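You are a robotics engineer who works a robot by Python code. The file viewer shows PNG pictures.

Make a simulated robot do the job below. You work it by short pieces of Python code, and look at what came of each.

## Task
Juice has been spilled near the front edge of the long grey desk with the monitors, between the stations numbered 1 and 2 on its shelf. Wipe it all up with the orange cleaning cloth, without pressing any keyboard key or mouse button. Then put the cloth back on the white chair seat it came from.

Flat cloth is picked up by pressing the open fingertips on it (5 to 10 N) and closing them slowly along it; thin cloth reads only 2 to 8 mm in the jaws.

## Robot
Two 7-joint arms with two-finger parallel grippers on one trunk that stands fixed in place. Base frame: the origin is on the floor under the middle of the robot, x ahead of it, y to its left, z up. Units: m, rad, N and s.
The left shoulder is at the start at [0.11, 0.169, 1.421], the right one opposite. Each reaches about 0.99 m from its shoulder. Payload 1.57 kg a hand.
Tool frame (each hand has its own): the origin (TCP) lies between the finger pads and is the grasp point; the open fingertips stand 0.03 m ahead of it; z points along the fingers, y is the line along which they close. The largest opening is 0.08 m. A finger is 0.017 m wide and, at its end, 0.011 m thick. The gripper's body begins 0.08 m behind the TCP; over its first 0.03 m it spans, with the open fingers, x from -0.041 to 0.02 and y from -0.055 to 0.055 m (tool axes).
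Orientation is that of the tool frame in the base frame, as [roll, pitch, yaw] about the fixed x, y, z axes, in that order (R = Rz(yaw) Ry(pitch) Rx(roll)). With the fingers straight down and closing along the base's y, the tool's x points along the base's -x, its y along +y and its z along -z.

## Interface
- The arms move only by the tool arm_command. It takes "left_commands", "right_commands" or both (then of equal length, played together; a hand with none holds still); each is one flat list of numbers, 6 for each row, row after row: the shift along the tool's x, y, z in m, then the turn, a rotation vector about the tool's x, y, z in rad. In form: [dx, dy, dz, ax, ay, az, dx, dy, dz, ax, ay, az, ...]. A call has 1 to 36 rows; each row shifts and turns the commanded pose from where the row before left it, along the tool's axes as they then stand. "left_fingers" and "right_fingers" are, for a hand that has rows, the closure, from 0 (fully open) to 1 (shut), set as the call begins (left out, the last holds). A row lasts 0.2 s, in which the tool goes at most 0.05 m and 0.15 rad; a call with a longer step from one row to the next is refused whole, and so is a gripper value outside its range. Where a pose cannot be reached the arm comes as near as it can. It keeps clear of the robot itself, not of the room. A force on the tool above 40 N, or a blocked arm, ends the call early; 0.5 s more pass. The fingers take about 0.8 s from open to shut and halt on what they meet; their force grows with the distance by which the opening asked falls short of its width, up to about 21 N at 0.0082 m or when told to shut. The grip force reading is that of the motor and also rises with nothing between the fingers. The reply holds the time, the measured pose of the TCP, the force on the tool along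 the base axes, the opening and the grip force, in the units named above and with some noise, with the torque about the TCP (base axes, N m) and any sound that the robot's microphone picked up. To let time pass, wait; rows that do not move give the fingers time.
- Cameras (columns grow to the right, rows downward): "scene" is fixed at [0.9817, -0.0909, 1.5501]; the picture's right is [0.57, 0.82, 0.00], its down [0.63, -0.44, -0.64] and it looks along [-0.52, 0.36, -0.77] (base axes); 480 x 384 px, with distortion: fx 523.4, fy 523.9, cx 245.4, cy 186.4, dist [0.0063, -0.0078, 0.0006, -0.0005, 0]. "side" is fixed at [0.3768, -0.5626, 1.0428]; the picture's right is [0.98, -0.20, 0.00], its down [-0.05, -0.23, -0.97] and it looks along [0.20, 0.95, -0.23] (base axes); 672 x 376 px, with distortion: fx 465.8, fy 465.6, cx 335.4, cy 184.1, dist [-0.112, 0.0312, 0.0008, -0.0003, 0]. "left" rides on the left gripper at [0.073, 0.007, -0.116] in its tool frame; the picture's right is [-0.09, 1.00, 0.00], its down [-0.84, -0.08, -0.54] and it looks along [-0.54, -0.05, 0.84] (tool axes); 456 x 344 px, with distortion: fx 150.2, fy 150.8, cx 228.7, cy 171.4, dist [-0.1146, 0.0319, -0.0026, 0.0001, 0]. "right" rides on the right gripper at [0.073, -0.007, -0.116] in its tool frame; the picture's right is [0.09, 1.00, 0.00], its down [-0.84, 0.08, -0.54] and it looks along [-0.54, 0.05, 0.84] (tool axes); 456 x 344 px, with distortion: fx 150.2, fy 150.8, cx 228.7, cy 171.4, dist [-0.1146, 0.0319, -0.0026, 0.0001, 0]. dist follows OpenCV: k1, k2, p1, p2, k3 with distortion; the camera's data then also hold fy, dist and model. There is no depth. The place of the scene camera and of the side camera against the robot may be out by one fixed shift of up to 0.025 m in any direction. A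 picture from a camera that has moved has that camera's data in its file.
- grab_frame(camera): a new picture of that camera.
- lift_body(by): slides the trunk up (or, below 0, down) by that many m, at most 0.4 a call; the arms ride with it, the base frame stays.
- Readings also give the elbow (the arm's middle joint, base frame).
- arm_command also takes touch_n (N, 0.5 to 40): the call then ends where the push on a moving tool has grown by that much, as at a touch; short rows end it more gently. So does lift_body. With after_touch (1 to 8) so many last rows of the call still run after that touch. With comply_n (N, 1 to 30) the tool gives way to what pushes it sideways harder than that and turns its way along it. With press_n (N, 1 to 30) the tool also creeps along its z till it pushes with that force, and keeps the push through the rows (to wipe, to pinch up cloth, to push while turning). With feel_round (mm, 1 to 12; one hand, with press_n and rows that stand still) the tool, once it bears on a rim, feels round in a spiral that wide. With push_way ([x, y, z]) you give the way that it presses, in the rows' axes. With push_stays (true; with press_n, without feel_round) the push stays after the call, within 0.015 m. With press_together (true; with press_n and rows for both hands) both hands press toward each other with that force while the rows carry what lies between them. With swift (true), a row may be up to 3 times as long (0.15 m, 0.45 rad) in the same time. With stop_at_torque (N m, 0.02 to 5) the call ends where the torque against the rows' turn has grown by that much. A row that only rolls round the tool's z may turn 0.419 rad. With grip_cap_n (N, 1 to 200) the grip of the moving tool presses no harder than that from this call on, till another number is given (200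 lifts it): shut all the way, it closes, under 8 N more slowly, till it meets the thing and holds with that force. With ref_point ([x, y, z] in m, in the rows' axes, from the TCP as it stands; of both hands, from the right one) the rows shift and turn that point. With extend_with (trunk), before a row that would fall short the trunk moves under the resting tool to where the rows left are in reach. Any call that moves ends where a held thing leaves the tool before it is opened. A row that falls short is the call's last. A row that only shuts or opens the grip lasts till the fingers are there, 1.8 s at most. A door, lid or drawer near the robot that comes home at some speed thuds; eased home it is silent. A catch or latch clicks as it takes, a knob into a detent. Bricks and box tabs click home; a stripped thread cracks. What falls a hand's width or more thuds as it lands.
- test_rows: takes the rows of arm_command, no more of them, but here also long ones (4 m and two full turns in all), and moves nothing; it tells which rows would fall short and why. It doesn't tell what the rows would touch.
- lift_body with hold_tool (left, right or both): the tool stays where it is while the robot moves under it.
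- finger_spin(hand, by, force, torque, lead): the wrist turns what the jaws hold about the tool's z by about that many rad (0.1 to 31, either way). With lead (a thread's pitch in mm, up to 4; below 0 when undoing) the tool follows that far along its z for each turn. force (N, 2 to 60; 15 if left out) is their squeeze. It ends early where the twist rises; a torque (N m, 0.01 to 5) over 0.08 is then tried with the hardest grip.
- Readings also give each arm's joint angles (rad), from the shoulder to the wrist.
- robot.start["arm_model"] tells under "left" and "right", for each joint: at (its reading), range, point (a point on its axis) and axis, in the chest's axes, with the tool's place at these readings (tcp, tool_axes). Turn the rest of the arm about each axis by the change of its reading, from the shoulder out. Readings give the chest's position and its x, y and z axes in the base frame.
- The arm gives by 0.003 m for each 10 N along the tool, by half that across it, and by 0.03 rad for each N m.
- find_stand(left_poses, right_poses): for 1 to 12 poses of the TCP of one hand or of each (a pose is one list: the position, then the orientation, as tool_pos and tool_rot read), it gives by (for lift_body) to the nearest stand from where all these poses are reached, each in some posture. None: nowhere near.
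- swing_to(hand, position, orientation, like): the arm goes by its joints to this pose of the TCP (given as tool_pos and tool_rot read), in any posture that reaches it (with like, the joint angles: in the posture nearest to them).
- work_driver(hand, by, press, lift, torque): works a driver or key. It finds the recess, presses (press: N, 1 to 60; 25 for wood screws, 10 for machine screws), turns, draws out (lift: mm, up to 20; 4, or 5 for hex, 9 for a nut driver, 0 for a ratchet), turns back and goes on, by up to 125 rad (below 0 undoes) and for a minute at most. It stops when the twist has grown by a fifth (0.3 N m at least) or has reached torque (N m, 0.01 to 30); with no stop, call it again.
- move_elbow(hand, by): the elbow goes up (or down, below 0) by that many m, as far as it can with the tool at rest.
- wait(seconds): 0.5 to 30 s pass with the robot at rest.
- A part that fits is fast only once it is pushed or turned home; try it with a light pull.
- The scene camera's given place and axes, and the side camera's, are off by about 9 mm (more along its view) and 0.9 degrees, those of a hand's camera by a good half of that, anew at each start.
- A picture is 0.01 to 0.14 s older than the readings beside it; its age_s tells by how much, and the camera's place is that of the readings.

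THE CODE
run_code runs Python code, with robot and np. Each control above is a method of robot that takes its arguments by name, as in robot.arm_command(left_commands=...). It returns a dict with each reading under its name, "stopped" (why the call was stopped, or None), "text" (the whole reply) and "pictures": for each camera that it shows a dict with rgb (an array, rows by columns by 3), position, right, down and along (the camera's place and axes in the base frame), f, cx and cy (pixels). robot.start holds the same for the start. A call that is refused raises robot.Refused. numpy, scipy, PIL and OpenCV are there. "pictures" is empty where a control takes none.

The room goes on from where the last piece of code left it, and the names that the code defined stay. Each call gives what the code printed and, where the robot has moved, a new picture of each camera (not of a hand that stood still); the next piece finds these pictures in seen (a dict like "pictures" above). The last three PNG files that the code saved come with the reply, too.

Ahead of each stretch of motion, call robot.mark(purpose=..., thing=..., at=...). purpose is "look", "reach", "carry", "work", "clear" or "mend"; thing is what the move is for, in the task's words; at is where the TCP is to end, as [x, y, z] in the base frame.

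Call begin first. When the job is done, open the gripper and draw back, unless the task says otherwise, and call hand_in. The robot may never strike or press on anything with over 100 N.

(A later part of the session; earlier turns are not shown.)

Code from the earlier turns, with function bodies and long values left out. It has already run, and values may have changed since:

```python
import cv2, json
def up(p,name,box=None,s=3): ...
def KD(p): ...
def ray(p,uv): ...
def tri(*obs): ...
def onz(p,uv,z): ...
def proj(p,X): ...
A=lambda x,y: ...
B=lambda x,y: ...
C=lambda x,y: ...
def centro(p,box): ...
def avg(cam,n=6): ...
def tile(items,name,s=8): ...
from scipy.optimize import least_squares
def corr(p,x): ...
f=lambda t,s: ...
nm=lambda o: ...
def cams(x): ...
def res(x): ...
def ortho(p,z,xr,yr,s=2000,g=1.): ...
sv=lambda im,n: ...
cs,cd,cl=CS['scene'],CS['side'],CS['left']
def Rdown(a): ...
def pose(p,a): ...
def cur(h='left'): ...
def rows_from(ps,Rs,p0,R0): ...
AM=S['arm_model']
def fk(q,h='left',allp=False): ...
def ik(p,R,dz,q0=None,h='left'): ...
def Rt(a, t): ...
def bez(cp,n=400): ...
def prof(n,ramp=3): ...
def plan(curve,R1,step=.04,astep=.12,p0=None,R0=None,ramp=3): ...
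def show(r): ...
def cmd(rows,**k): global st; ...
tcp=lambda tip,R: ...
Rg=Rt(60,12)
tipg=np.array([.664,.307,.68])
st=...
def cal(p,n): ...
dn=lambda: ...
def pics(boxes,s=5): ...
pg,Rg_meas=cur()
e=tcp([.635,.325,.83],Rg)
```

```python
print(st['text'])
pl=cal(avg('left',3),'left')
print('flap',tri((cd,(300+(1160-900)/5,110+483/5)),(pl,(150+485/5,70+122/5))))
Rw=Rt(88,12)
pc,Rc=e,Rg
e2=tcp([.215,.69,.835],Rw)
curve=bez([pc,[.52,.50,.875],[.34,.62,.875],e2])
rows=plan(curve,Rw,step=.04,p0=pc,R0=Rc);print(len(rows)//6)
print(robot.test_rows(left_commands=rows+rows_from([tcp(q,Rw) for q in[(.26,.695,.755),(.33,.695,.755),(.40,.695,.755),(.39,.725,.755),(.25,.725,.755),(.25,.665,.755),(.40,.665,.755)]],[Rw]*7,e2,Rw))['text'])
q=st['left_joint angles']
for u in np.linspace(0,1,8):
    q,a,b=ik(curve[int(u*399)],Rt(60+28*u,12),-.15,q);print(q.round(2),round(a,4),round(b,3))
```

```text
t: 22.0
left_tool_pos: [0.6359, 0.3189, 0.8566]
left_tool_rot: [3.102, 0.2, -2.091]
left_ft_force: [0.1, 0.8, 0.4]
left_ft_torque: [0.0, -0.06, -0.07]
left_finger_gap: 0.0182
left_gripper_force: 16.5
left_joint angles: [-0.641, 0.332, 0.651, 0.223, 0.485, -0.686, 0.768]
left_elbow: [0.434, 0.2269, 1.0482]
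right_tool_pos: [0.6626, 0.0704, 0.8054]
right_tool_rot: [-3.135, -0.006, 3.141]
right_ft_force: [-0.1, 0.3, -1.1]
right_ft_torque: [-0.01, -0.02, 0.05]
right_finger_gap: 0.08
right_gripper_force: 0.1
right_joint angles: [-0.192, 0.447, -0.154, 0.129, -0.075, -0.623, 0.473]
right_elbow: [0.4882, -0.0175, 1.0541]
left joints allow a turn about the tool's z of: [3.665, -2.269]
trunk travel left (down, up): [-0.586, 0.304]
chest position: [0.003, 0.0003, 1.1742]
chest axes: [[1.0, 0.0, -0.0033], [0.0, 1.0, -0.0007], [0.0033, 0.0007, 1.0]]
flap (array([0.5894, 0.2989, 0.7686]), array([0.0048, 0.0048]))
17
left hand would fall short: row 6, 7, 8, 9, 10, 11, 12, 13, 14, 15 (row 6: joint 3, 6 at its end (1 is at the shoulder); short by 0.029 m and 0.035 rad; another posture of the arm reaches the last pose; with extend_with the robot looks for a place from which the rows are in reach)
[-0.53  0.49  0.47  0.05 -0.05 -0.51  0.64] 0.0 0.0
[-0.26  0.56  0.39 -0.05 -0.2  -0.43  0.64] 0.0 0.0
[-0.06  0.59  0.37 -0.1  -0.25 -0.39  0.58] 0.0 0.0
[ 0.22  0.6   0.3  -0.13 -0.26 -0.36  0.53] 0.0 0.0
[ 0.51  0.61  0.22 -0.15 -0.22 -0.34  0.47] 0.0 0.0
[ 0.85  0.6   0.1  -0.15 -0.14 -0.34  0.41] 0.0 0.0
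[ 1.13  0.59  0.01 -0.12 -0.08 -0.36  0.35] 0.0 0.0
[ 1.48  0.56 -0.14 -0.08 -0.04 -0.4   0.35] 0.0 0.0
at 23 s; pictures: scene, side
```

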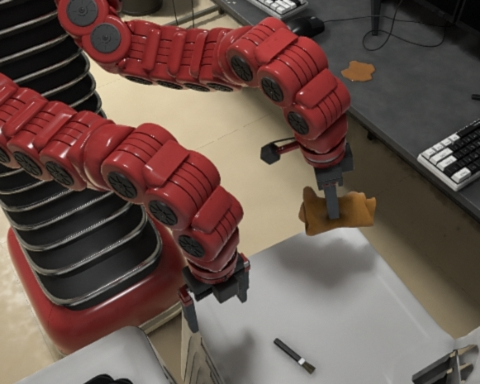

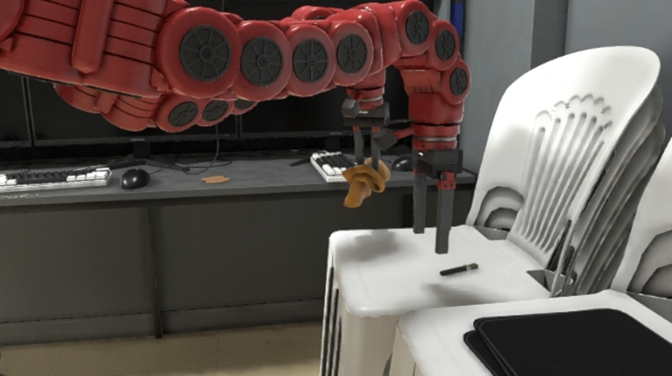

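```python
q0=np.array(st['left_joint angles']);chn=np.array(st['chest position'])+[.002,.001,-.005]
a,b=fk(q0);print(a+chn,b.as_euler('xyz'),cur()[0])
def ik3(p,R,q3,q0,chn):
    rg=np.array(AM['left']['range'])
    def r(q):
        a,b=fk(q);return np.r_[(a+chn-p)*100,(b*R.inv()).as_rotvec()*20,(q[2]-q3)*.3]
    s=least_squares(r,np.clip(q0,rg[:,0]+1e-3,rg[:,1]-1e-3),bounds=rg.T);return s.x,np.abs(s.fun[:6]).max()
for q3 in(.2,.35,.45):
    q1,er=ik3(e2,Rw,q3,[1,.5,.3,0,0,-.45,.5],chn);print(q1,er)
    for u in np.linspace(0,1,7):
        a,b=fk(q0+(q1-q0)*u);print('   ',a+chn,b.as_euler('xyz'))
sh=np.array([.11,.169])
def arc(p0,p1,dr=0,dz=0):
    u=np.linspace(0,1,400);d0=p0[:2]-sh;d1=p1[:2]-sh
    th=np.arctan2(d0[1],d0[0])*(1-u)+np.arctan2(d1[1],d1[0])*u;r=np.hypot(*d0)*(1-u)+np.hypot(*d1)*u+dr*np.sin(np.pi*u)
    return np.c_[sh[0]+r*np.cos(th),sh[1]+r*np.sin(th),p0[2]*(1-u)+p1[2]*u+dz*np.sin(np.pi*u)]
for dr in(0,.01):
    rows=plan(arc(pc,e2,dr,.005),Rw,step=.04,p0=pc,R0=Rc)
    print(robot.test_rows(left_commands=rows+rows_from([tcp(q,Rw) for q in[(.26,.695,.755),(.33,.695,.755),(.40,.695,.755),(.39,.725,.755),(.25,.725,.755),(.25,.665,.755),(.40,.665,.755)]],[Rw]*7,e2,Rw))['text'])
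```

```text
[0.6256 0.314  0.8586] [ 3.1057  0.204  -2.0917] [0.6359 0.3189 0.8566]
[ 0.998   0.5831  0.2    -0.093  -0.1092 -0.3866  0.1693] 4.9960036108132044e-14
    [0.6256 0.314  0.8586] [ 3.1057  0.204  -2.0917]
    [0.5971 0.4112 0.8352] [-3.1211  0.1257 -1.9091]
    [0.5491 0.495  0.8204] [-3.0851  0.0782 -1.7697]
    [0.4856 0.5647 0.8163] [-3.0646  0.0642 -1.6727]
    [0.4083 0.6205 0.8231] [-3.061   0.0849 -1.6152]
    [0.3176 0.6613 0.8398] [-3.0826  0.1371 -1.5934]
    [0.2148 0.6838 0.8643] [-3.1416  0.2094 -1.6057]
[ 0.7845  0.5794  0.35   -0.0698 -0.1281 -0.4047  0.0789] 2.1094237467877974e-13
    [0.6256 0.314  0.8586] [ 3.1057  0.204  -2.0917]
    [0.5959 0.4141 0.8456] [-3.1255  0.155  -1.9192]
    [0.5445 0.5011 0.8361] [-3.0956  0.1256 -1.7835]
    [0.4769 0.572  0.8323] [-3.0826  0.1163 -1.6853]
    [0.3975 0.626  0.8355] [-3.084   0.1279 -1.6242]
    [0.3094 0.6634 0.8463] [-3.1016  0.1601 -1.5983]
    [0.2148 0.6838 0.8643] [ 3.1416  0.2094 -1.6057]
[ 0.6386  0.57    0.45   -0.0417 -0.1145 -0.4279  0.0111] 2.220446049250313e-14
    [0.6256 0.314  0.8586] [ 3.1057  0.204  -2.0917]
    [0.5957 0.4147 0.8533] [-3.1292  0.1749 -1.933 ]
    [0.5433 0.5033 0.8484] [-3.1022  0.1583 -1.8041]
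    [0.474  0.5754 0.8459] [-3.0923  0.1534 -1.7068]
    [0.3933 0.6293 0.8471] [-3.0959  0.1602 -1.6417]
    [0.3058 0.6651 0.8531] [-3.1117  0.1789 -1.6084]
    [0.2148 0.6838 0.8643] [ 3.1416  0.2094 -1.6057]
every row is in reach
every row is in reach
at 23 s; pictures: scene, side
```

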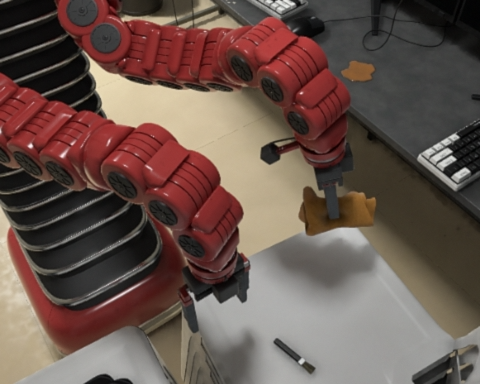

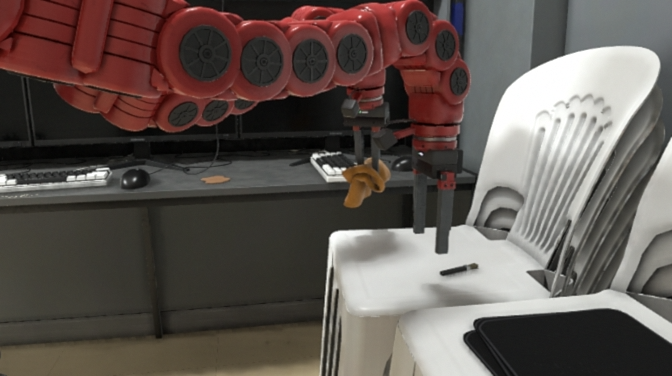

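```python
e2=tcp([.222,.69,.835],Rw)
rows=plan(arc(pc,e2,.003,.005),Rw,step=.04,p0=pc,R0=Rc)
robot.mark(purpose='carry',thing='orange cleaning cloth',at=e2.tolist())
cmd(rows);print(e2,Rw.as_euler('xyz'))
pics([('left',(100,60,330,230)),('side',(110,100,260,210))],4)
```

```text
t 27.3 stop None tcp [0.22   0.6835 0.8617] tip [0.22   0.6896 0.8323] rot [3.136, 0.203, -1.6] F [0.1, -0.1, -0.3] gap 0.018 16.3 q [0.792, 0.243, 0.641, 0.36, 1.042, -0.693, 0.51] R [0.6621, 0.0706, 0.8054]
[0.2218 0.6838 0.8643] [-3.1416  0.2094 -1.6057]
at 28 s; pictures: scene, left, side, a.png
```

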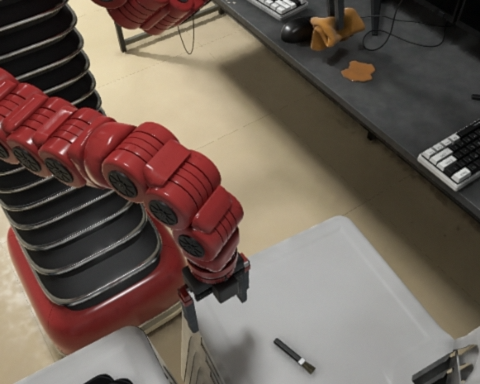

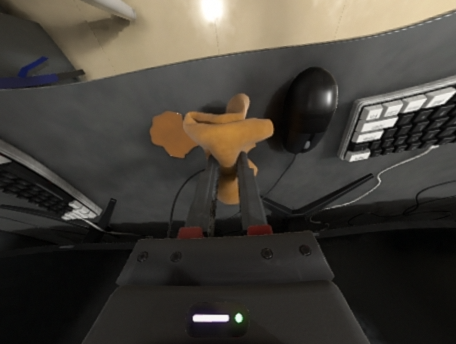

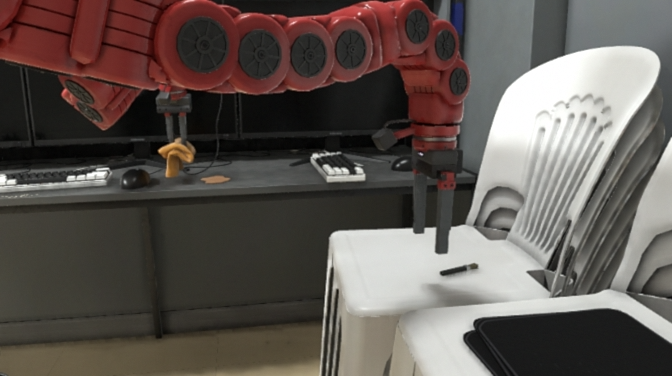

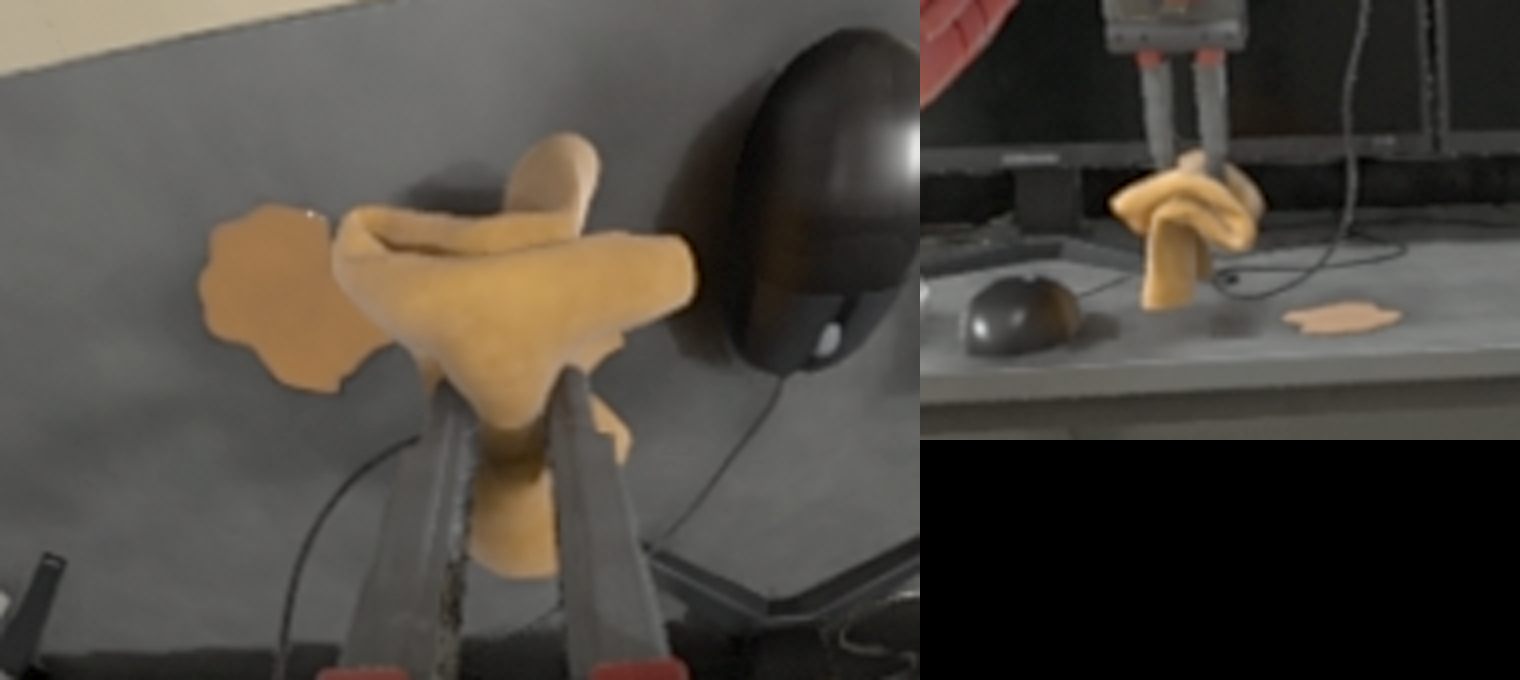

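```python
e3=tcp([.25,.705,.786],Rw);e4=tcp([.272,.707,.738],Rw)
robot.mark(purpose='work',thing='spilled juice',at=tcp([.262,.706,.76],Rw).tolist())
cmd(plan(bez([e2,e2+[.002,.012,-.03],e3]),Rw,step=.016,p0=e2,R0=Rw,ramp=1))
cmd(plan(bez([e3,e4]),Rw,step=.003,p0=e3,R0=Rw,ramp=0),touch_n=4)
pics([('left',(130,60,330,230)),('side',(150,120,260,210)),('scene',(310,20,400,110))],4)
```

```text
t 29.8 stop None tcp [0.2431 0.6985 0.8153] tip [0.2431 0.7046 0.7859] rot [3.136, 0.203, -1.6] F [0.4, 0.1, -1.0] gap 0.018 16.2 q [0.693, 0.237, 0.592, 0.311, 0.86, -0.648, 0.443] R [0.6622, 0.0704, 0.8053]
t 32.2 stop stopped in row 9 (left hand): the force on the tool changed by as much as was asked; the commanded pose now lies on the row's line, as far along as the tool got tcp [0.2589 0.6995 0.7954] tip [0.2589 0.7056 0.766 ] rot [3.137, 0.204, -1.599] F [-0.6, -0.7, 1.5] gap 0.018 15.8 q [0.728, 0.237, 0.527, 0.316, 0.763, -0.642, 0.457] R [0.6622, 0.0704, 0.8053]
at 32 s; pictures: scene, left, side, a.png
```

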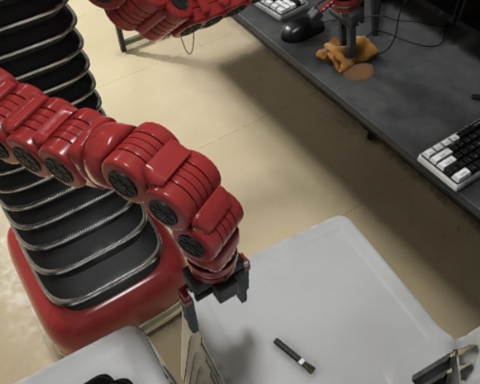

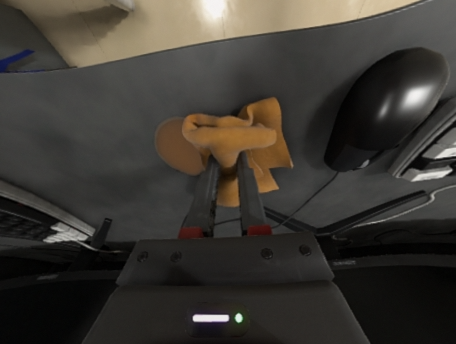

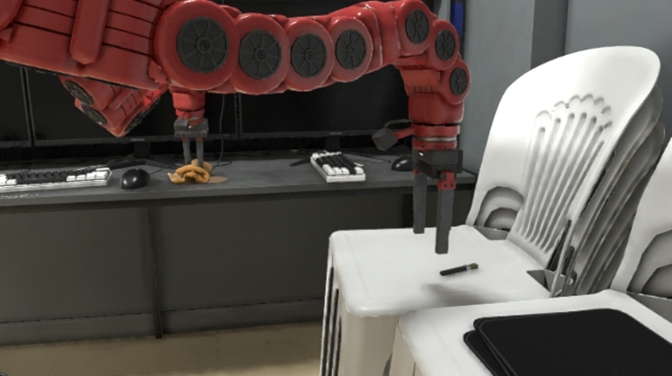

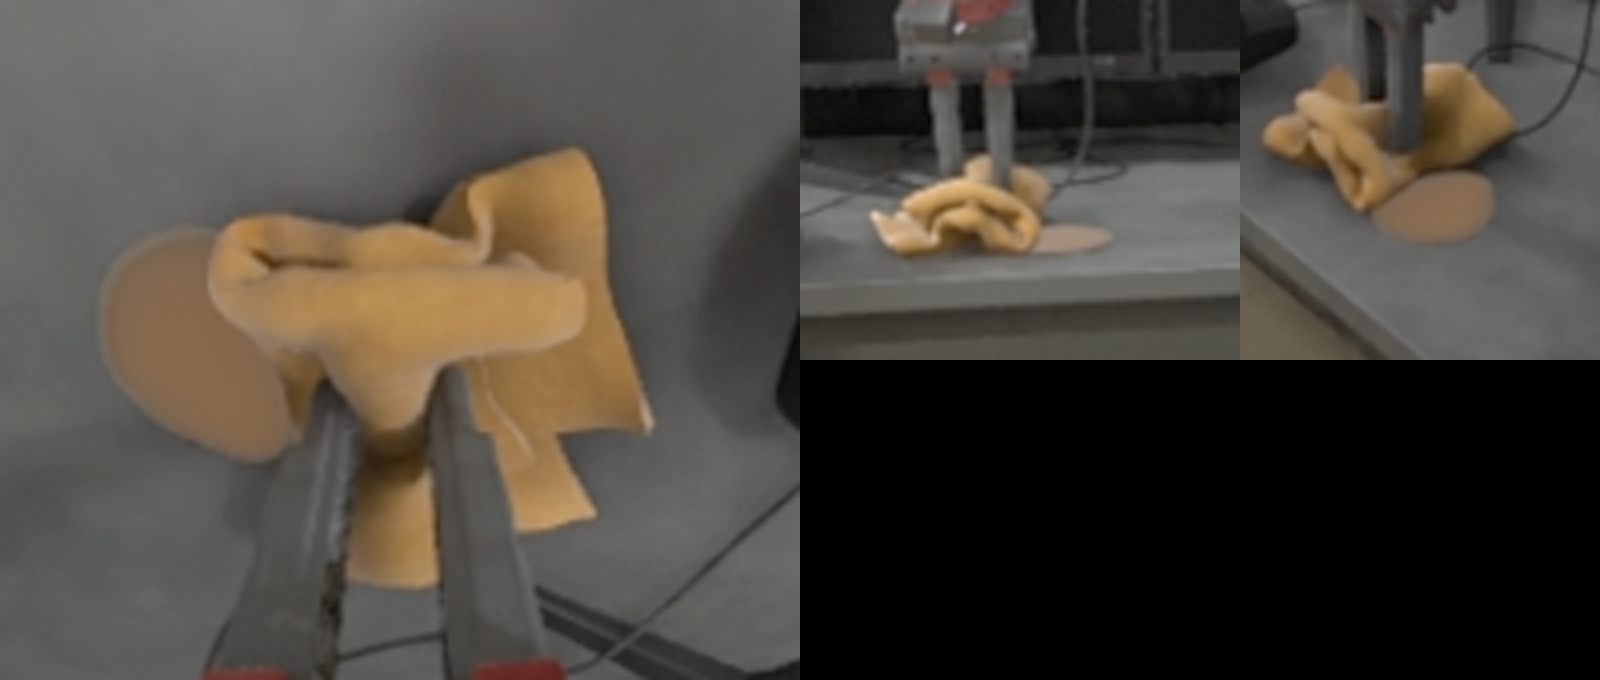

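```python
def wipe_rows(pts,step=.006,R=None):
    R=R or Rw
    p0=cur()[0];cp=[p0]+[np.r_[tcp([x,y,0],R)[:2],p0[2]] for x,y in pts]
    cp=np.array(cp)
    if len(cp)>2:
        s=np.r_[0,np.cumsum(np.linalg.norm(np.diff(cp,axis=0),axis=1))]
        from scipy.interpolate import PchipInterpolator
        cv=PchipInterpolator(s,cp)(np.linspace(0,s[-1],600))
    else: cv=bez(cp)
    return plan(cv,R,step=step,p0=p0,R0=R,ramp=2),cp[-1]
rows,en=wipe_rows([(.415,.70)],.0055)
t=robot.test_rows(left_commands=rows)['text'];print(len(rows)//6,t)
if 'every row' in t:
    robot.mark(purpose='work',thing='spilled juice',at=en.tolist())
    cmd(rows,press_n=5,push_way=Rw.inv().apply([0,0,-1]).tolist())
    pics([('left',(150,60,400,230)),('scene',(325,35,435,135))],4)
```

```text
30 every row is in reach
t 38.7 stop None tcp [0.4119 0.6949 0.795 ] tip [0.4119 0.7012 0.7657] rot [3.133, 0.211, -1.605] F [-2.2, 0.4, 4.6] gap 0.0179 16.3 q [0.463, 0.36, 0.391, 0.183, 0.257, -0.578, 0.461] R [0.663, 0.0711, 0.8047]
at 39 s; pictures: scene, left, side, a.png
```

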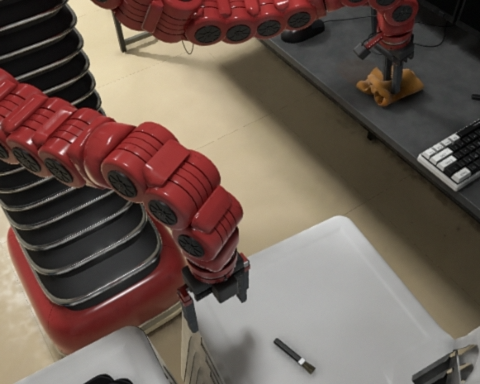

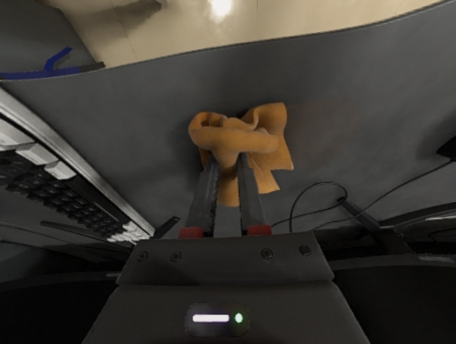

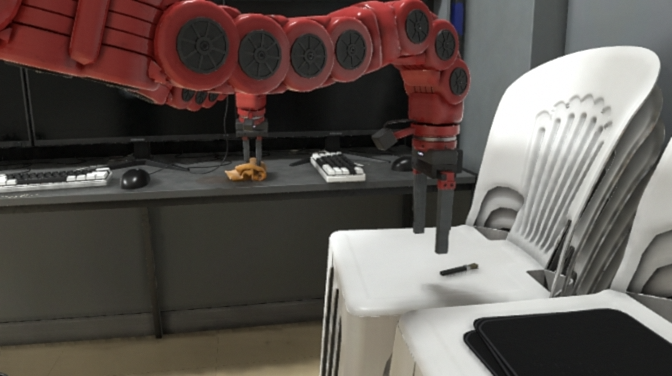

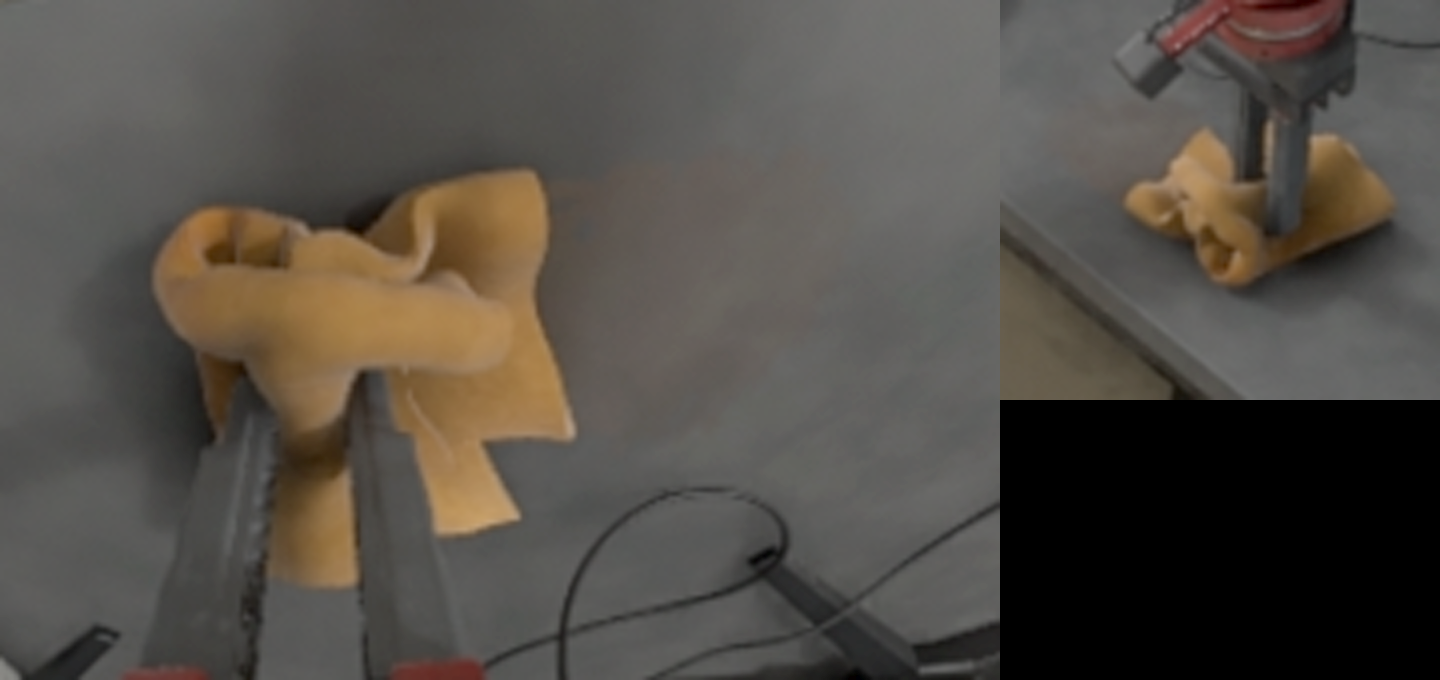

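```python
def chroma(p,lo=-.02,hi=.14):
    im=cv2.GaussianBlur(p['rgb'].astype('f4'),(0,0),1.0);c=(im[...,0]-im[...,2])/(im.mean(2)+5)
    q=dict(p);q['rgb']=cv2.applyColorMap((np.clip((c-lo)/(hi-lo),0,1)*255).astype(np.uint8),cv2.COLORMAP_INFERNO)[...,::-1];return q
def film(name='b.png',xr=(.17,.52),yr=(.57,.82)):
    rowsI=[]
    for n in('left','scene'):
        p=cal(avg(n,10),n);rowsI.append(np.hstack([ortho(p,.747,xr,yr,g=.7),ortho(chroma(p),.747,xr,yr)]))
    sv(np.vstack(rowsI),name)
film()
```

```text
at 39 s; pictures: b.png
```

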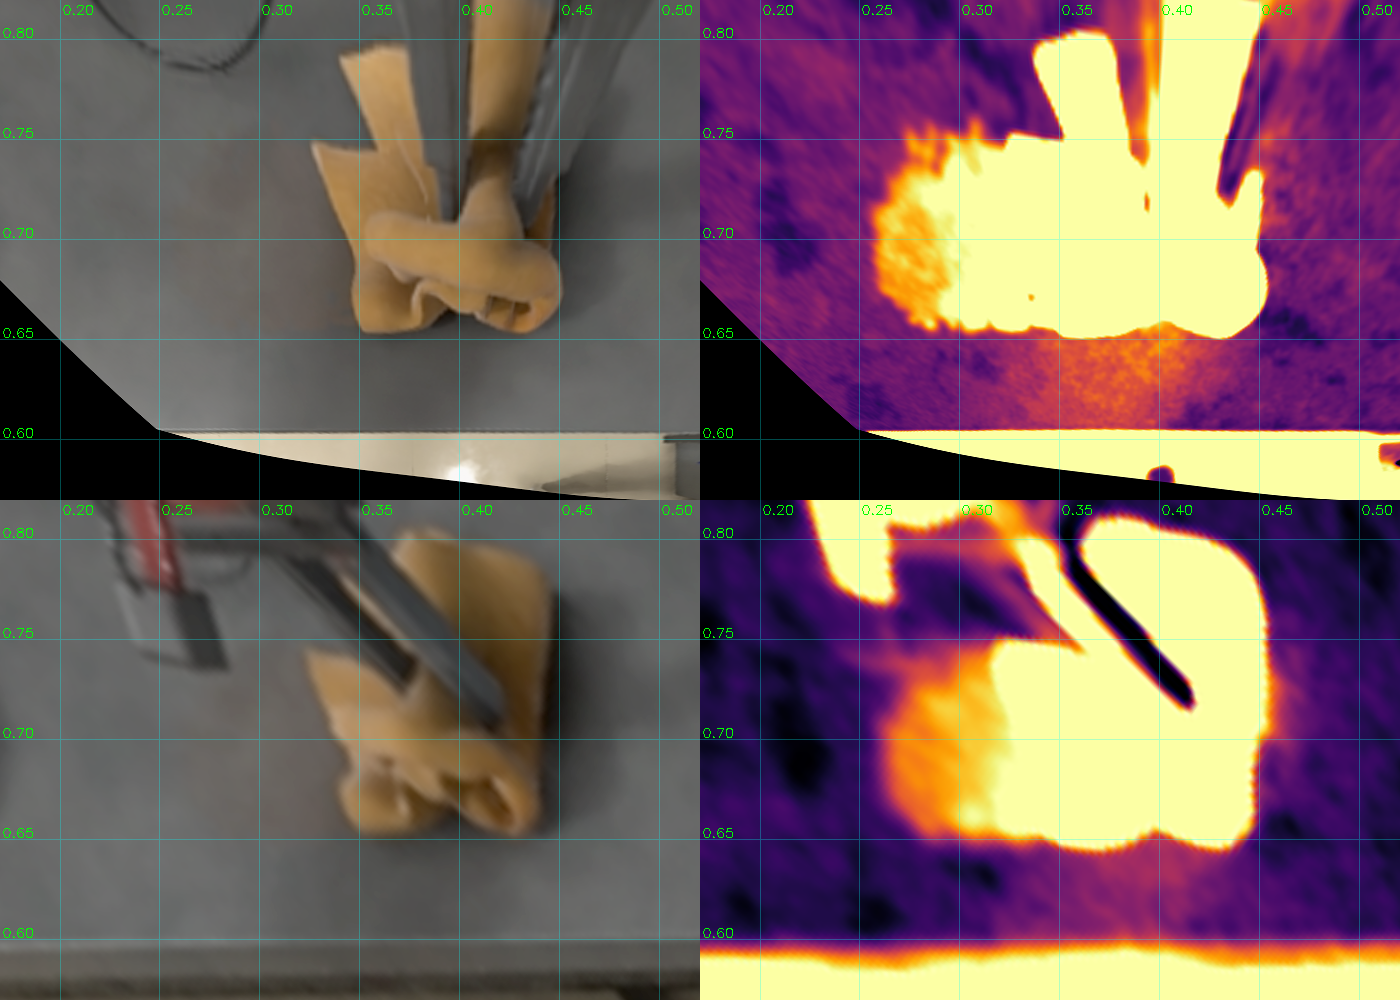

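```python
PW=Rw.inv().apply([0,0,-1]).tolist()
def wipe(pts,step=.007,n=6):
    rows,en=wipe_rows(pts,step)
    assert len(rows)<=216,len(rows)//6
    t=robot.test_rows(left_commands=rows)['text'];print(len(rows)//6,t)
    assert 'every row' in t
    robot.mark(purpose='work',thing='spilled juice',at=en.tolist())
    return cmd(rows,press_n=n,push_way=PW)
wipe([(.385,.685),(.33,.68),(.28,.682),(.255,.695)],.006)
film()
```

```text
30 every row is in reach
t 45.2 stop None tcp [0.2576 0.6864 0.7937] tip [0.2578 0.6927 0.7644] rot [3.142, 0.211, -1.603] F [2.5, -2.7, 5.6] gap 0.0178 15.9 q [0.777, 0.22, 0.522, 0.347, 0.817, -0.649, 0.524] R [0.6632, 0.071, 0.8045]
at 45 s; pictures: scene, left, side, b.png
```

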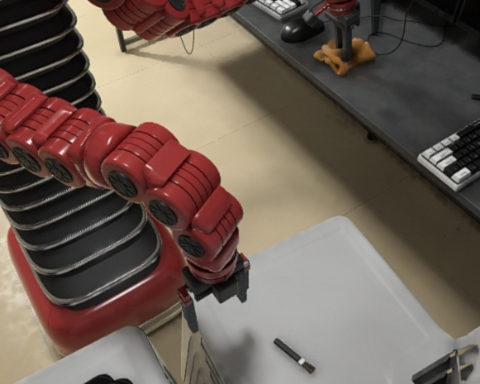

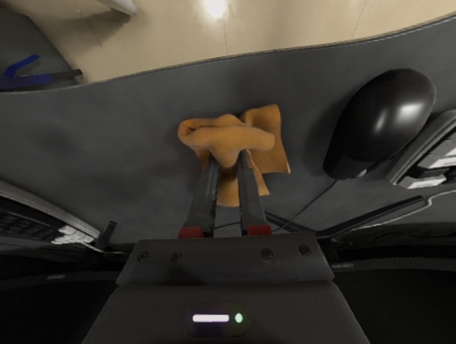

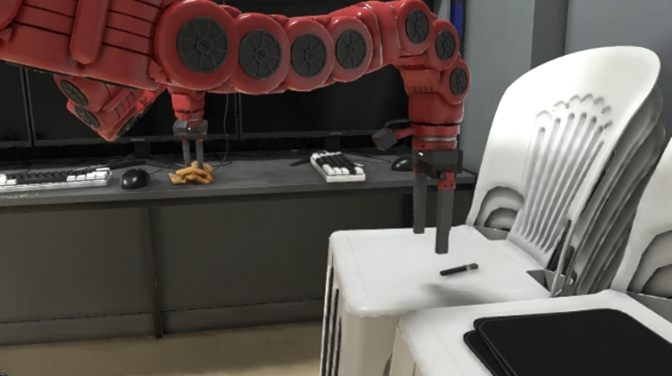

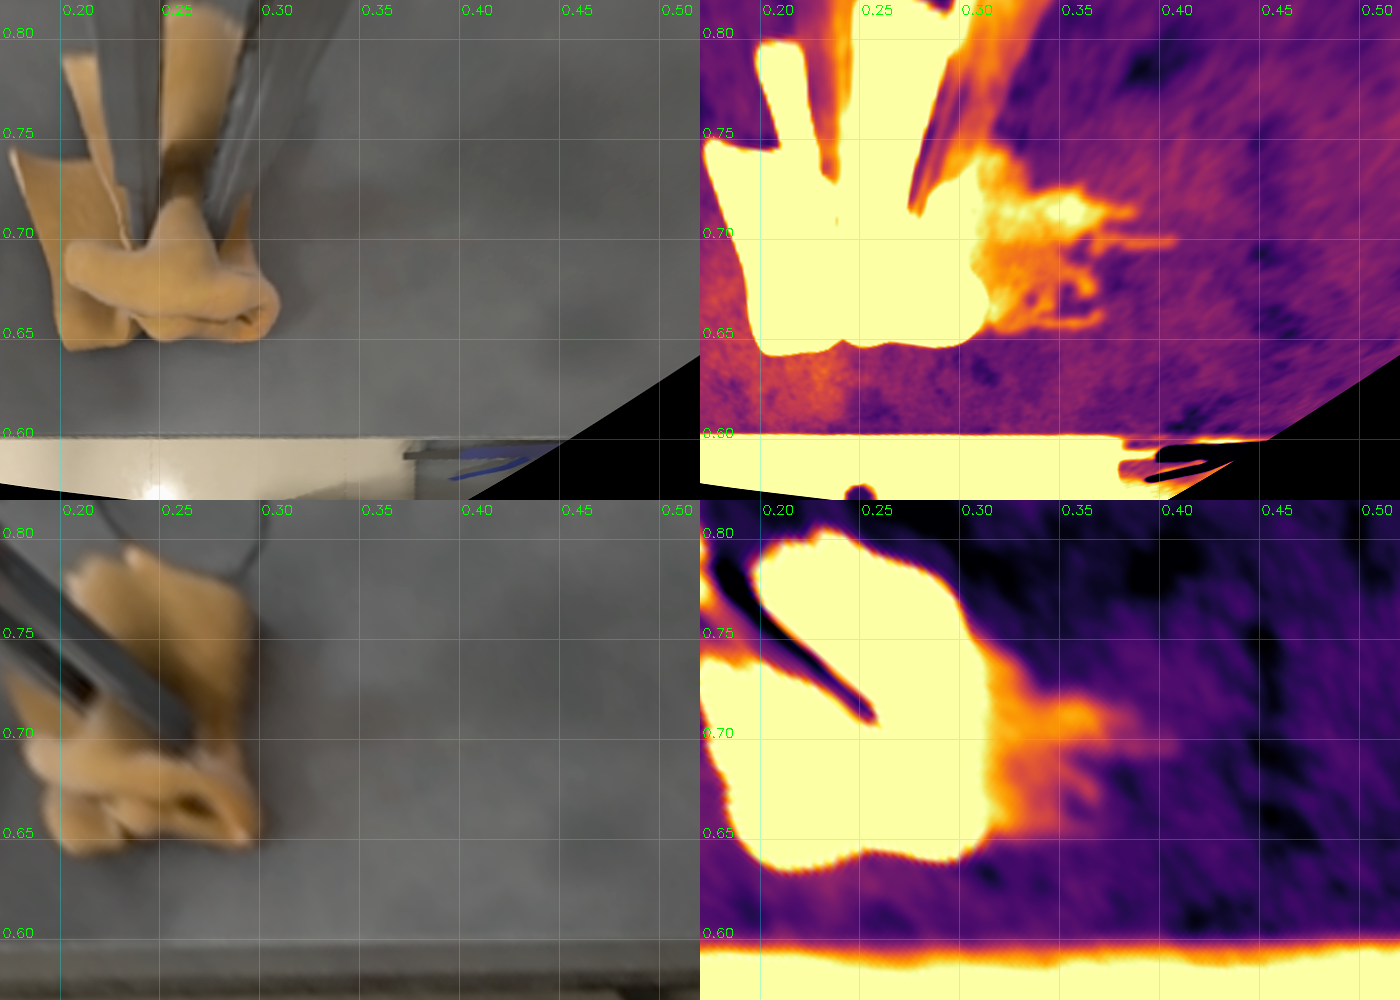

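```python
wipe([(.262,.712),(.29,.72),(.36,.718),(.415,.70)],.0065,7)
film()
```

```text
29 every row is in reach
t 51.5 stop None tcp [0.4113 0.6959 0.7929] tip [0.4112 0.7023 0.7636] rot [3.133, 0.215, -1.598] F [-2.7, 1.9, 7.6] gap 0.0179 15.9 q [0.476, 0.36, 0.382, 0.183, 0.248, -0.574, 0.466] R [0.6629, 0.071, 0.8047]
at 52 s; pictures: scene, left, side, b.png
```

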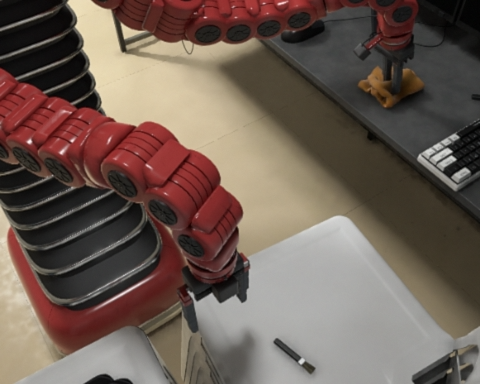

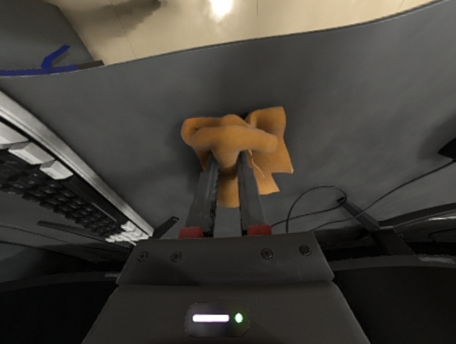

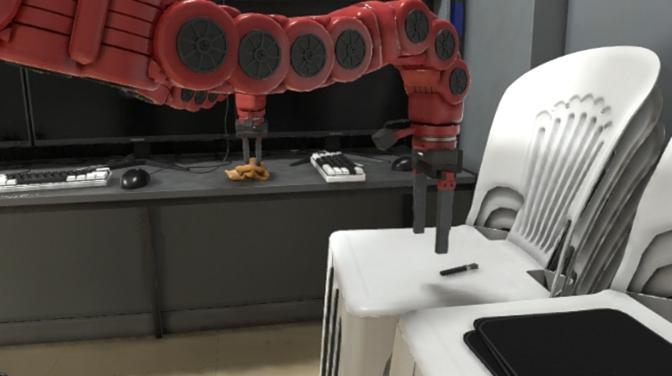

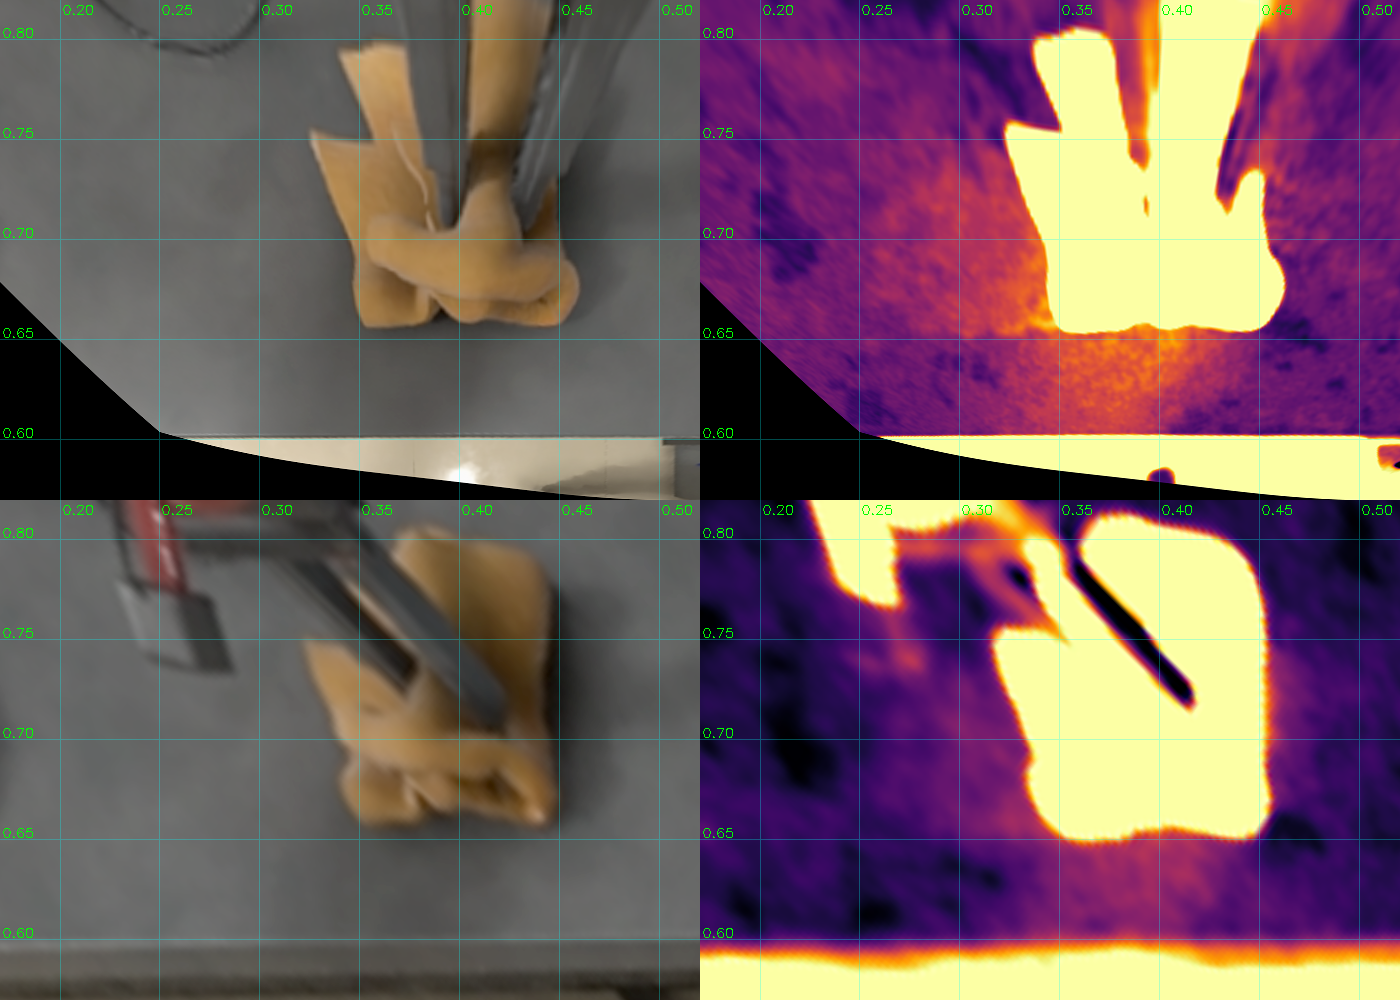

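```python
wipe([(.395,.678),(.35,.67),(.29,.672),(.258,.69)],.0065,7)
film()
```

```text
29 every row is in reach
t 57.9 stop None tcp [0.2613 0.6811 0.7925] tip [0.2615 0.6873 0.7632] rot [-3.141, 0.209, -1.598] F [2.5, -1.4, 6.9] gap 0.0176 15.8 q [0.819, 0.218, 0.49, 0.365, 0.787, -0.661, 0.548] R [0.6631, 0.0709, 0.8045]
at 58 s; pictures: scene, left, side, b.png
```

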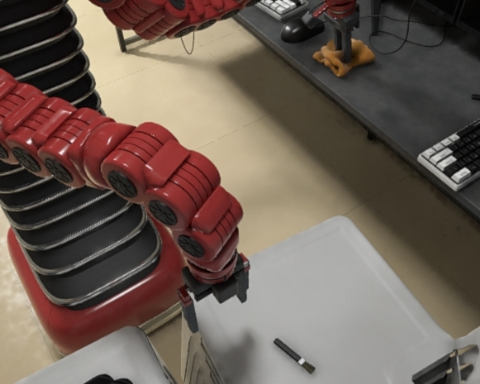

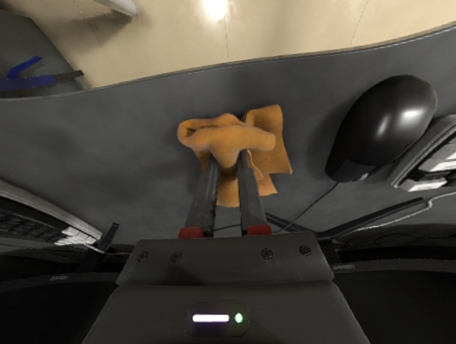

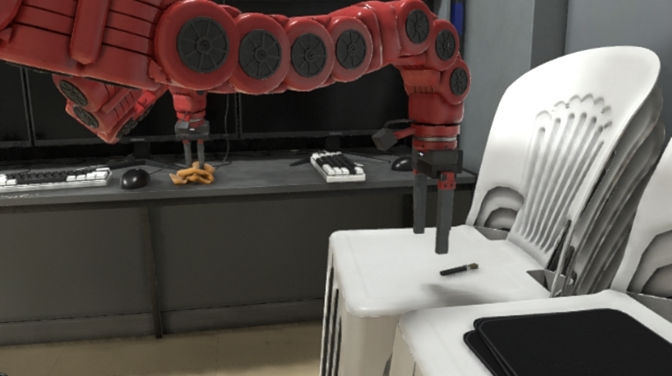

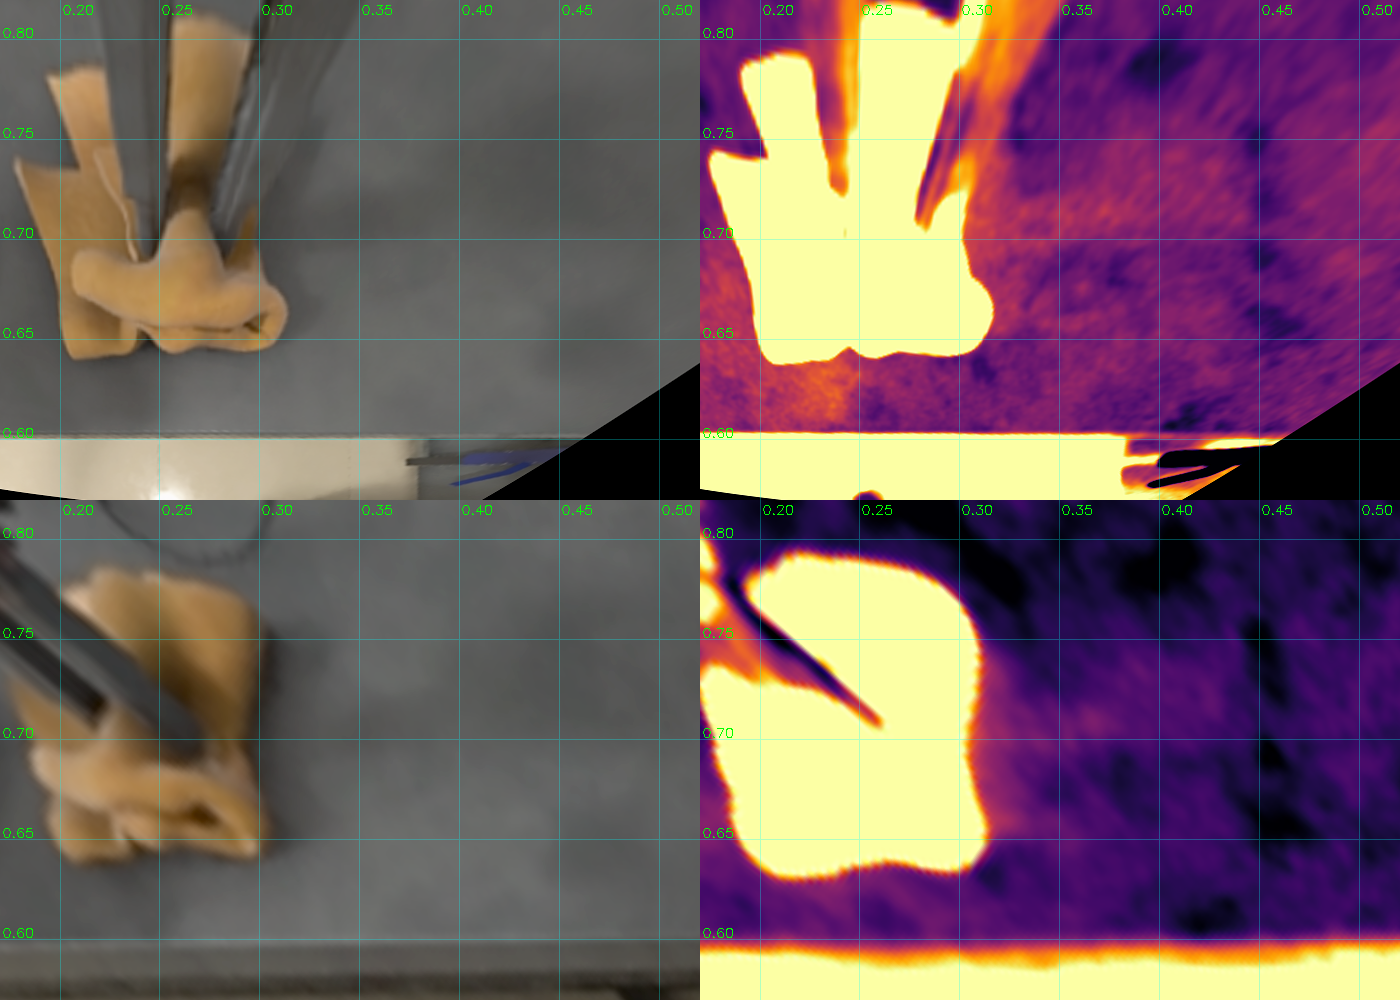

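```python
wipe([(.275,.703),(.31,.708),(.36,.708),(.405,.70)],.006,7)
p0=cur()[0]
Rm=Rt(76,12)
e5=tcp([.465,.60,.832],Rm)
rows=plan(bez([p0,p0+[0,-.01,.07],e5+[-.03,.04,.005],e5]),Rm,step=.025,p0=p0,R0=Rw)
e6=tcp([.645,.318,.79],Rg)
rest=plan(arc(e5,e6,0,.015),Rg,step=.04,p0=e5,R0=Rm)
t=robot.test_rows(left_commands=rows+rest)['text'];print(t)
if 'every row' in t:
    robot.mark(purpose='carry',thing='orange cleaning cloth',at=e5.tolist())
    cmd(rows);print(e5,Rm.as_euler('xyz'))
film()
```

```text
28 every row is in reach
t 64.0 stop None tcp [0.4029 0.6966 0.7922] tip [0.4028 0.703  0.7629] rot [3.132, 0.215, -1.601] F [-2.5, 0.9, 7.8] gap 0.0177 15.3 q [0.497, 0.347, 0.384, 0.199, 0.278, -0.586, 0.469] R [0.6629, 0.0711, 0.8047]
every row is in reach
t 66.4 stop None tcp [0.4644 0.5928 0.8584] tip [0.4657 0.5987 0.829 ] rot [3.139, 0.204, -1.805] F [-0.8, -0.1, -0.2] gap 0.0176 16.0 q [0.227, 0.283, 0.574, 0.311, 0.719, -0.695, 0.635] R [0.6632, 0.0713, 0.8045]
[0.4635 0.5939 0.8613] [-3.1416  0.2094 -1.8151]
at 66 s; pictures: scene, left, side, b.png
```

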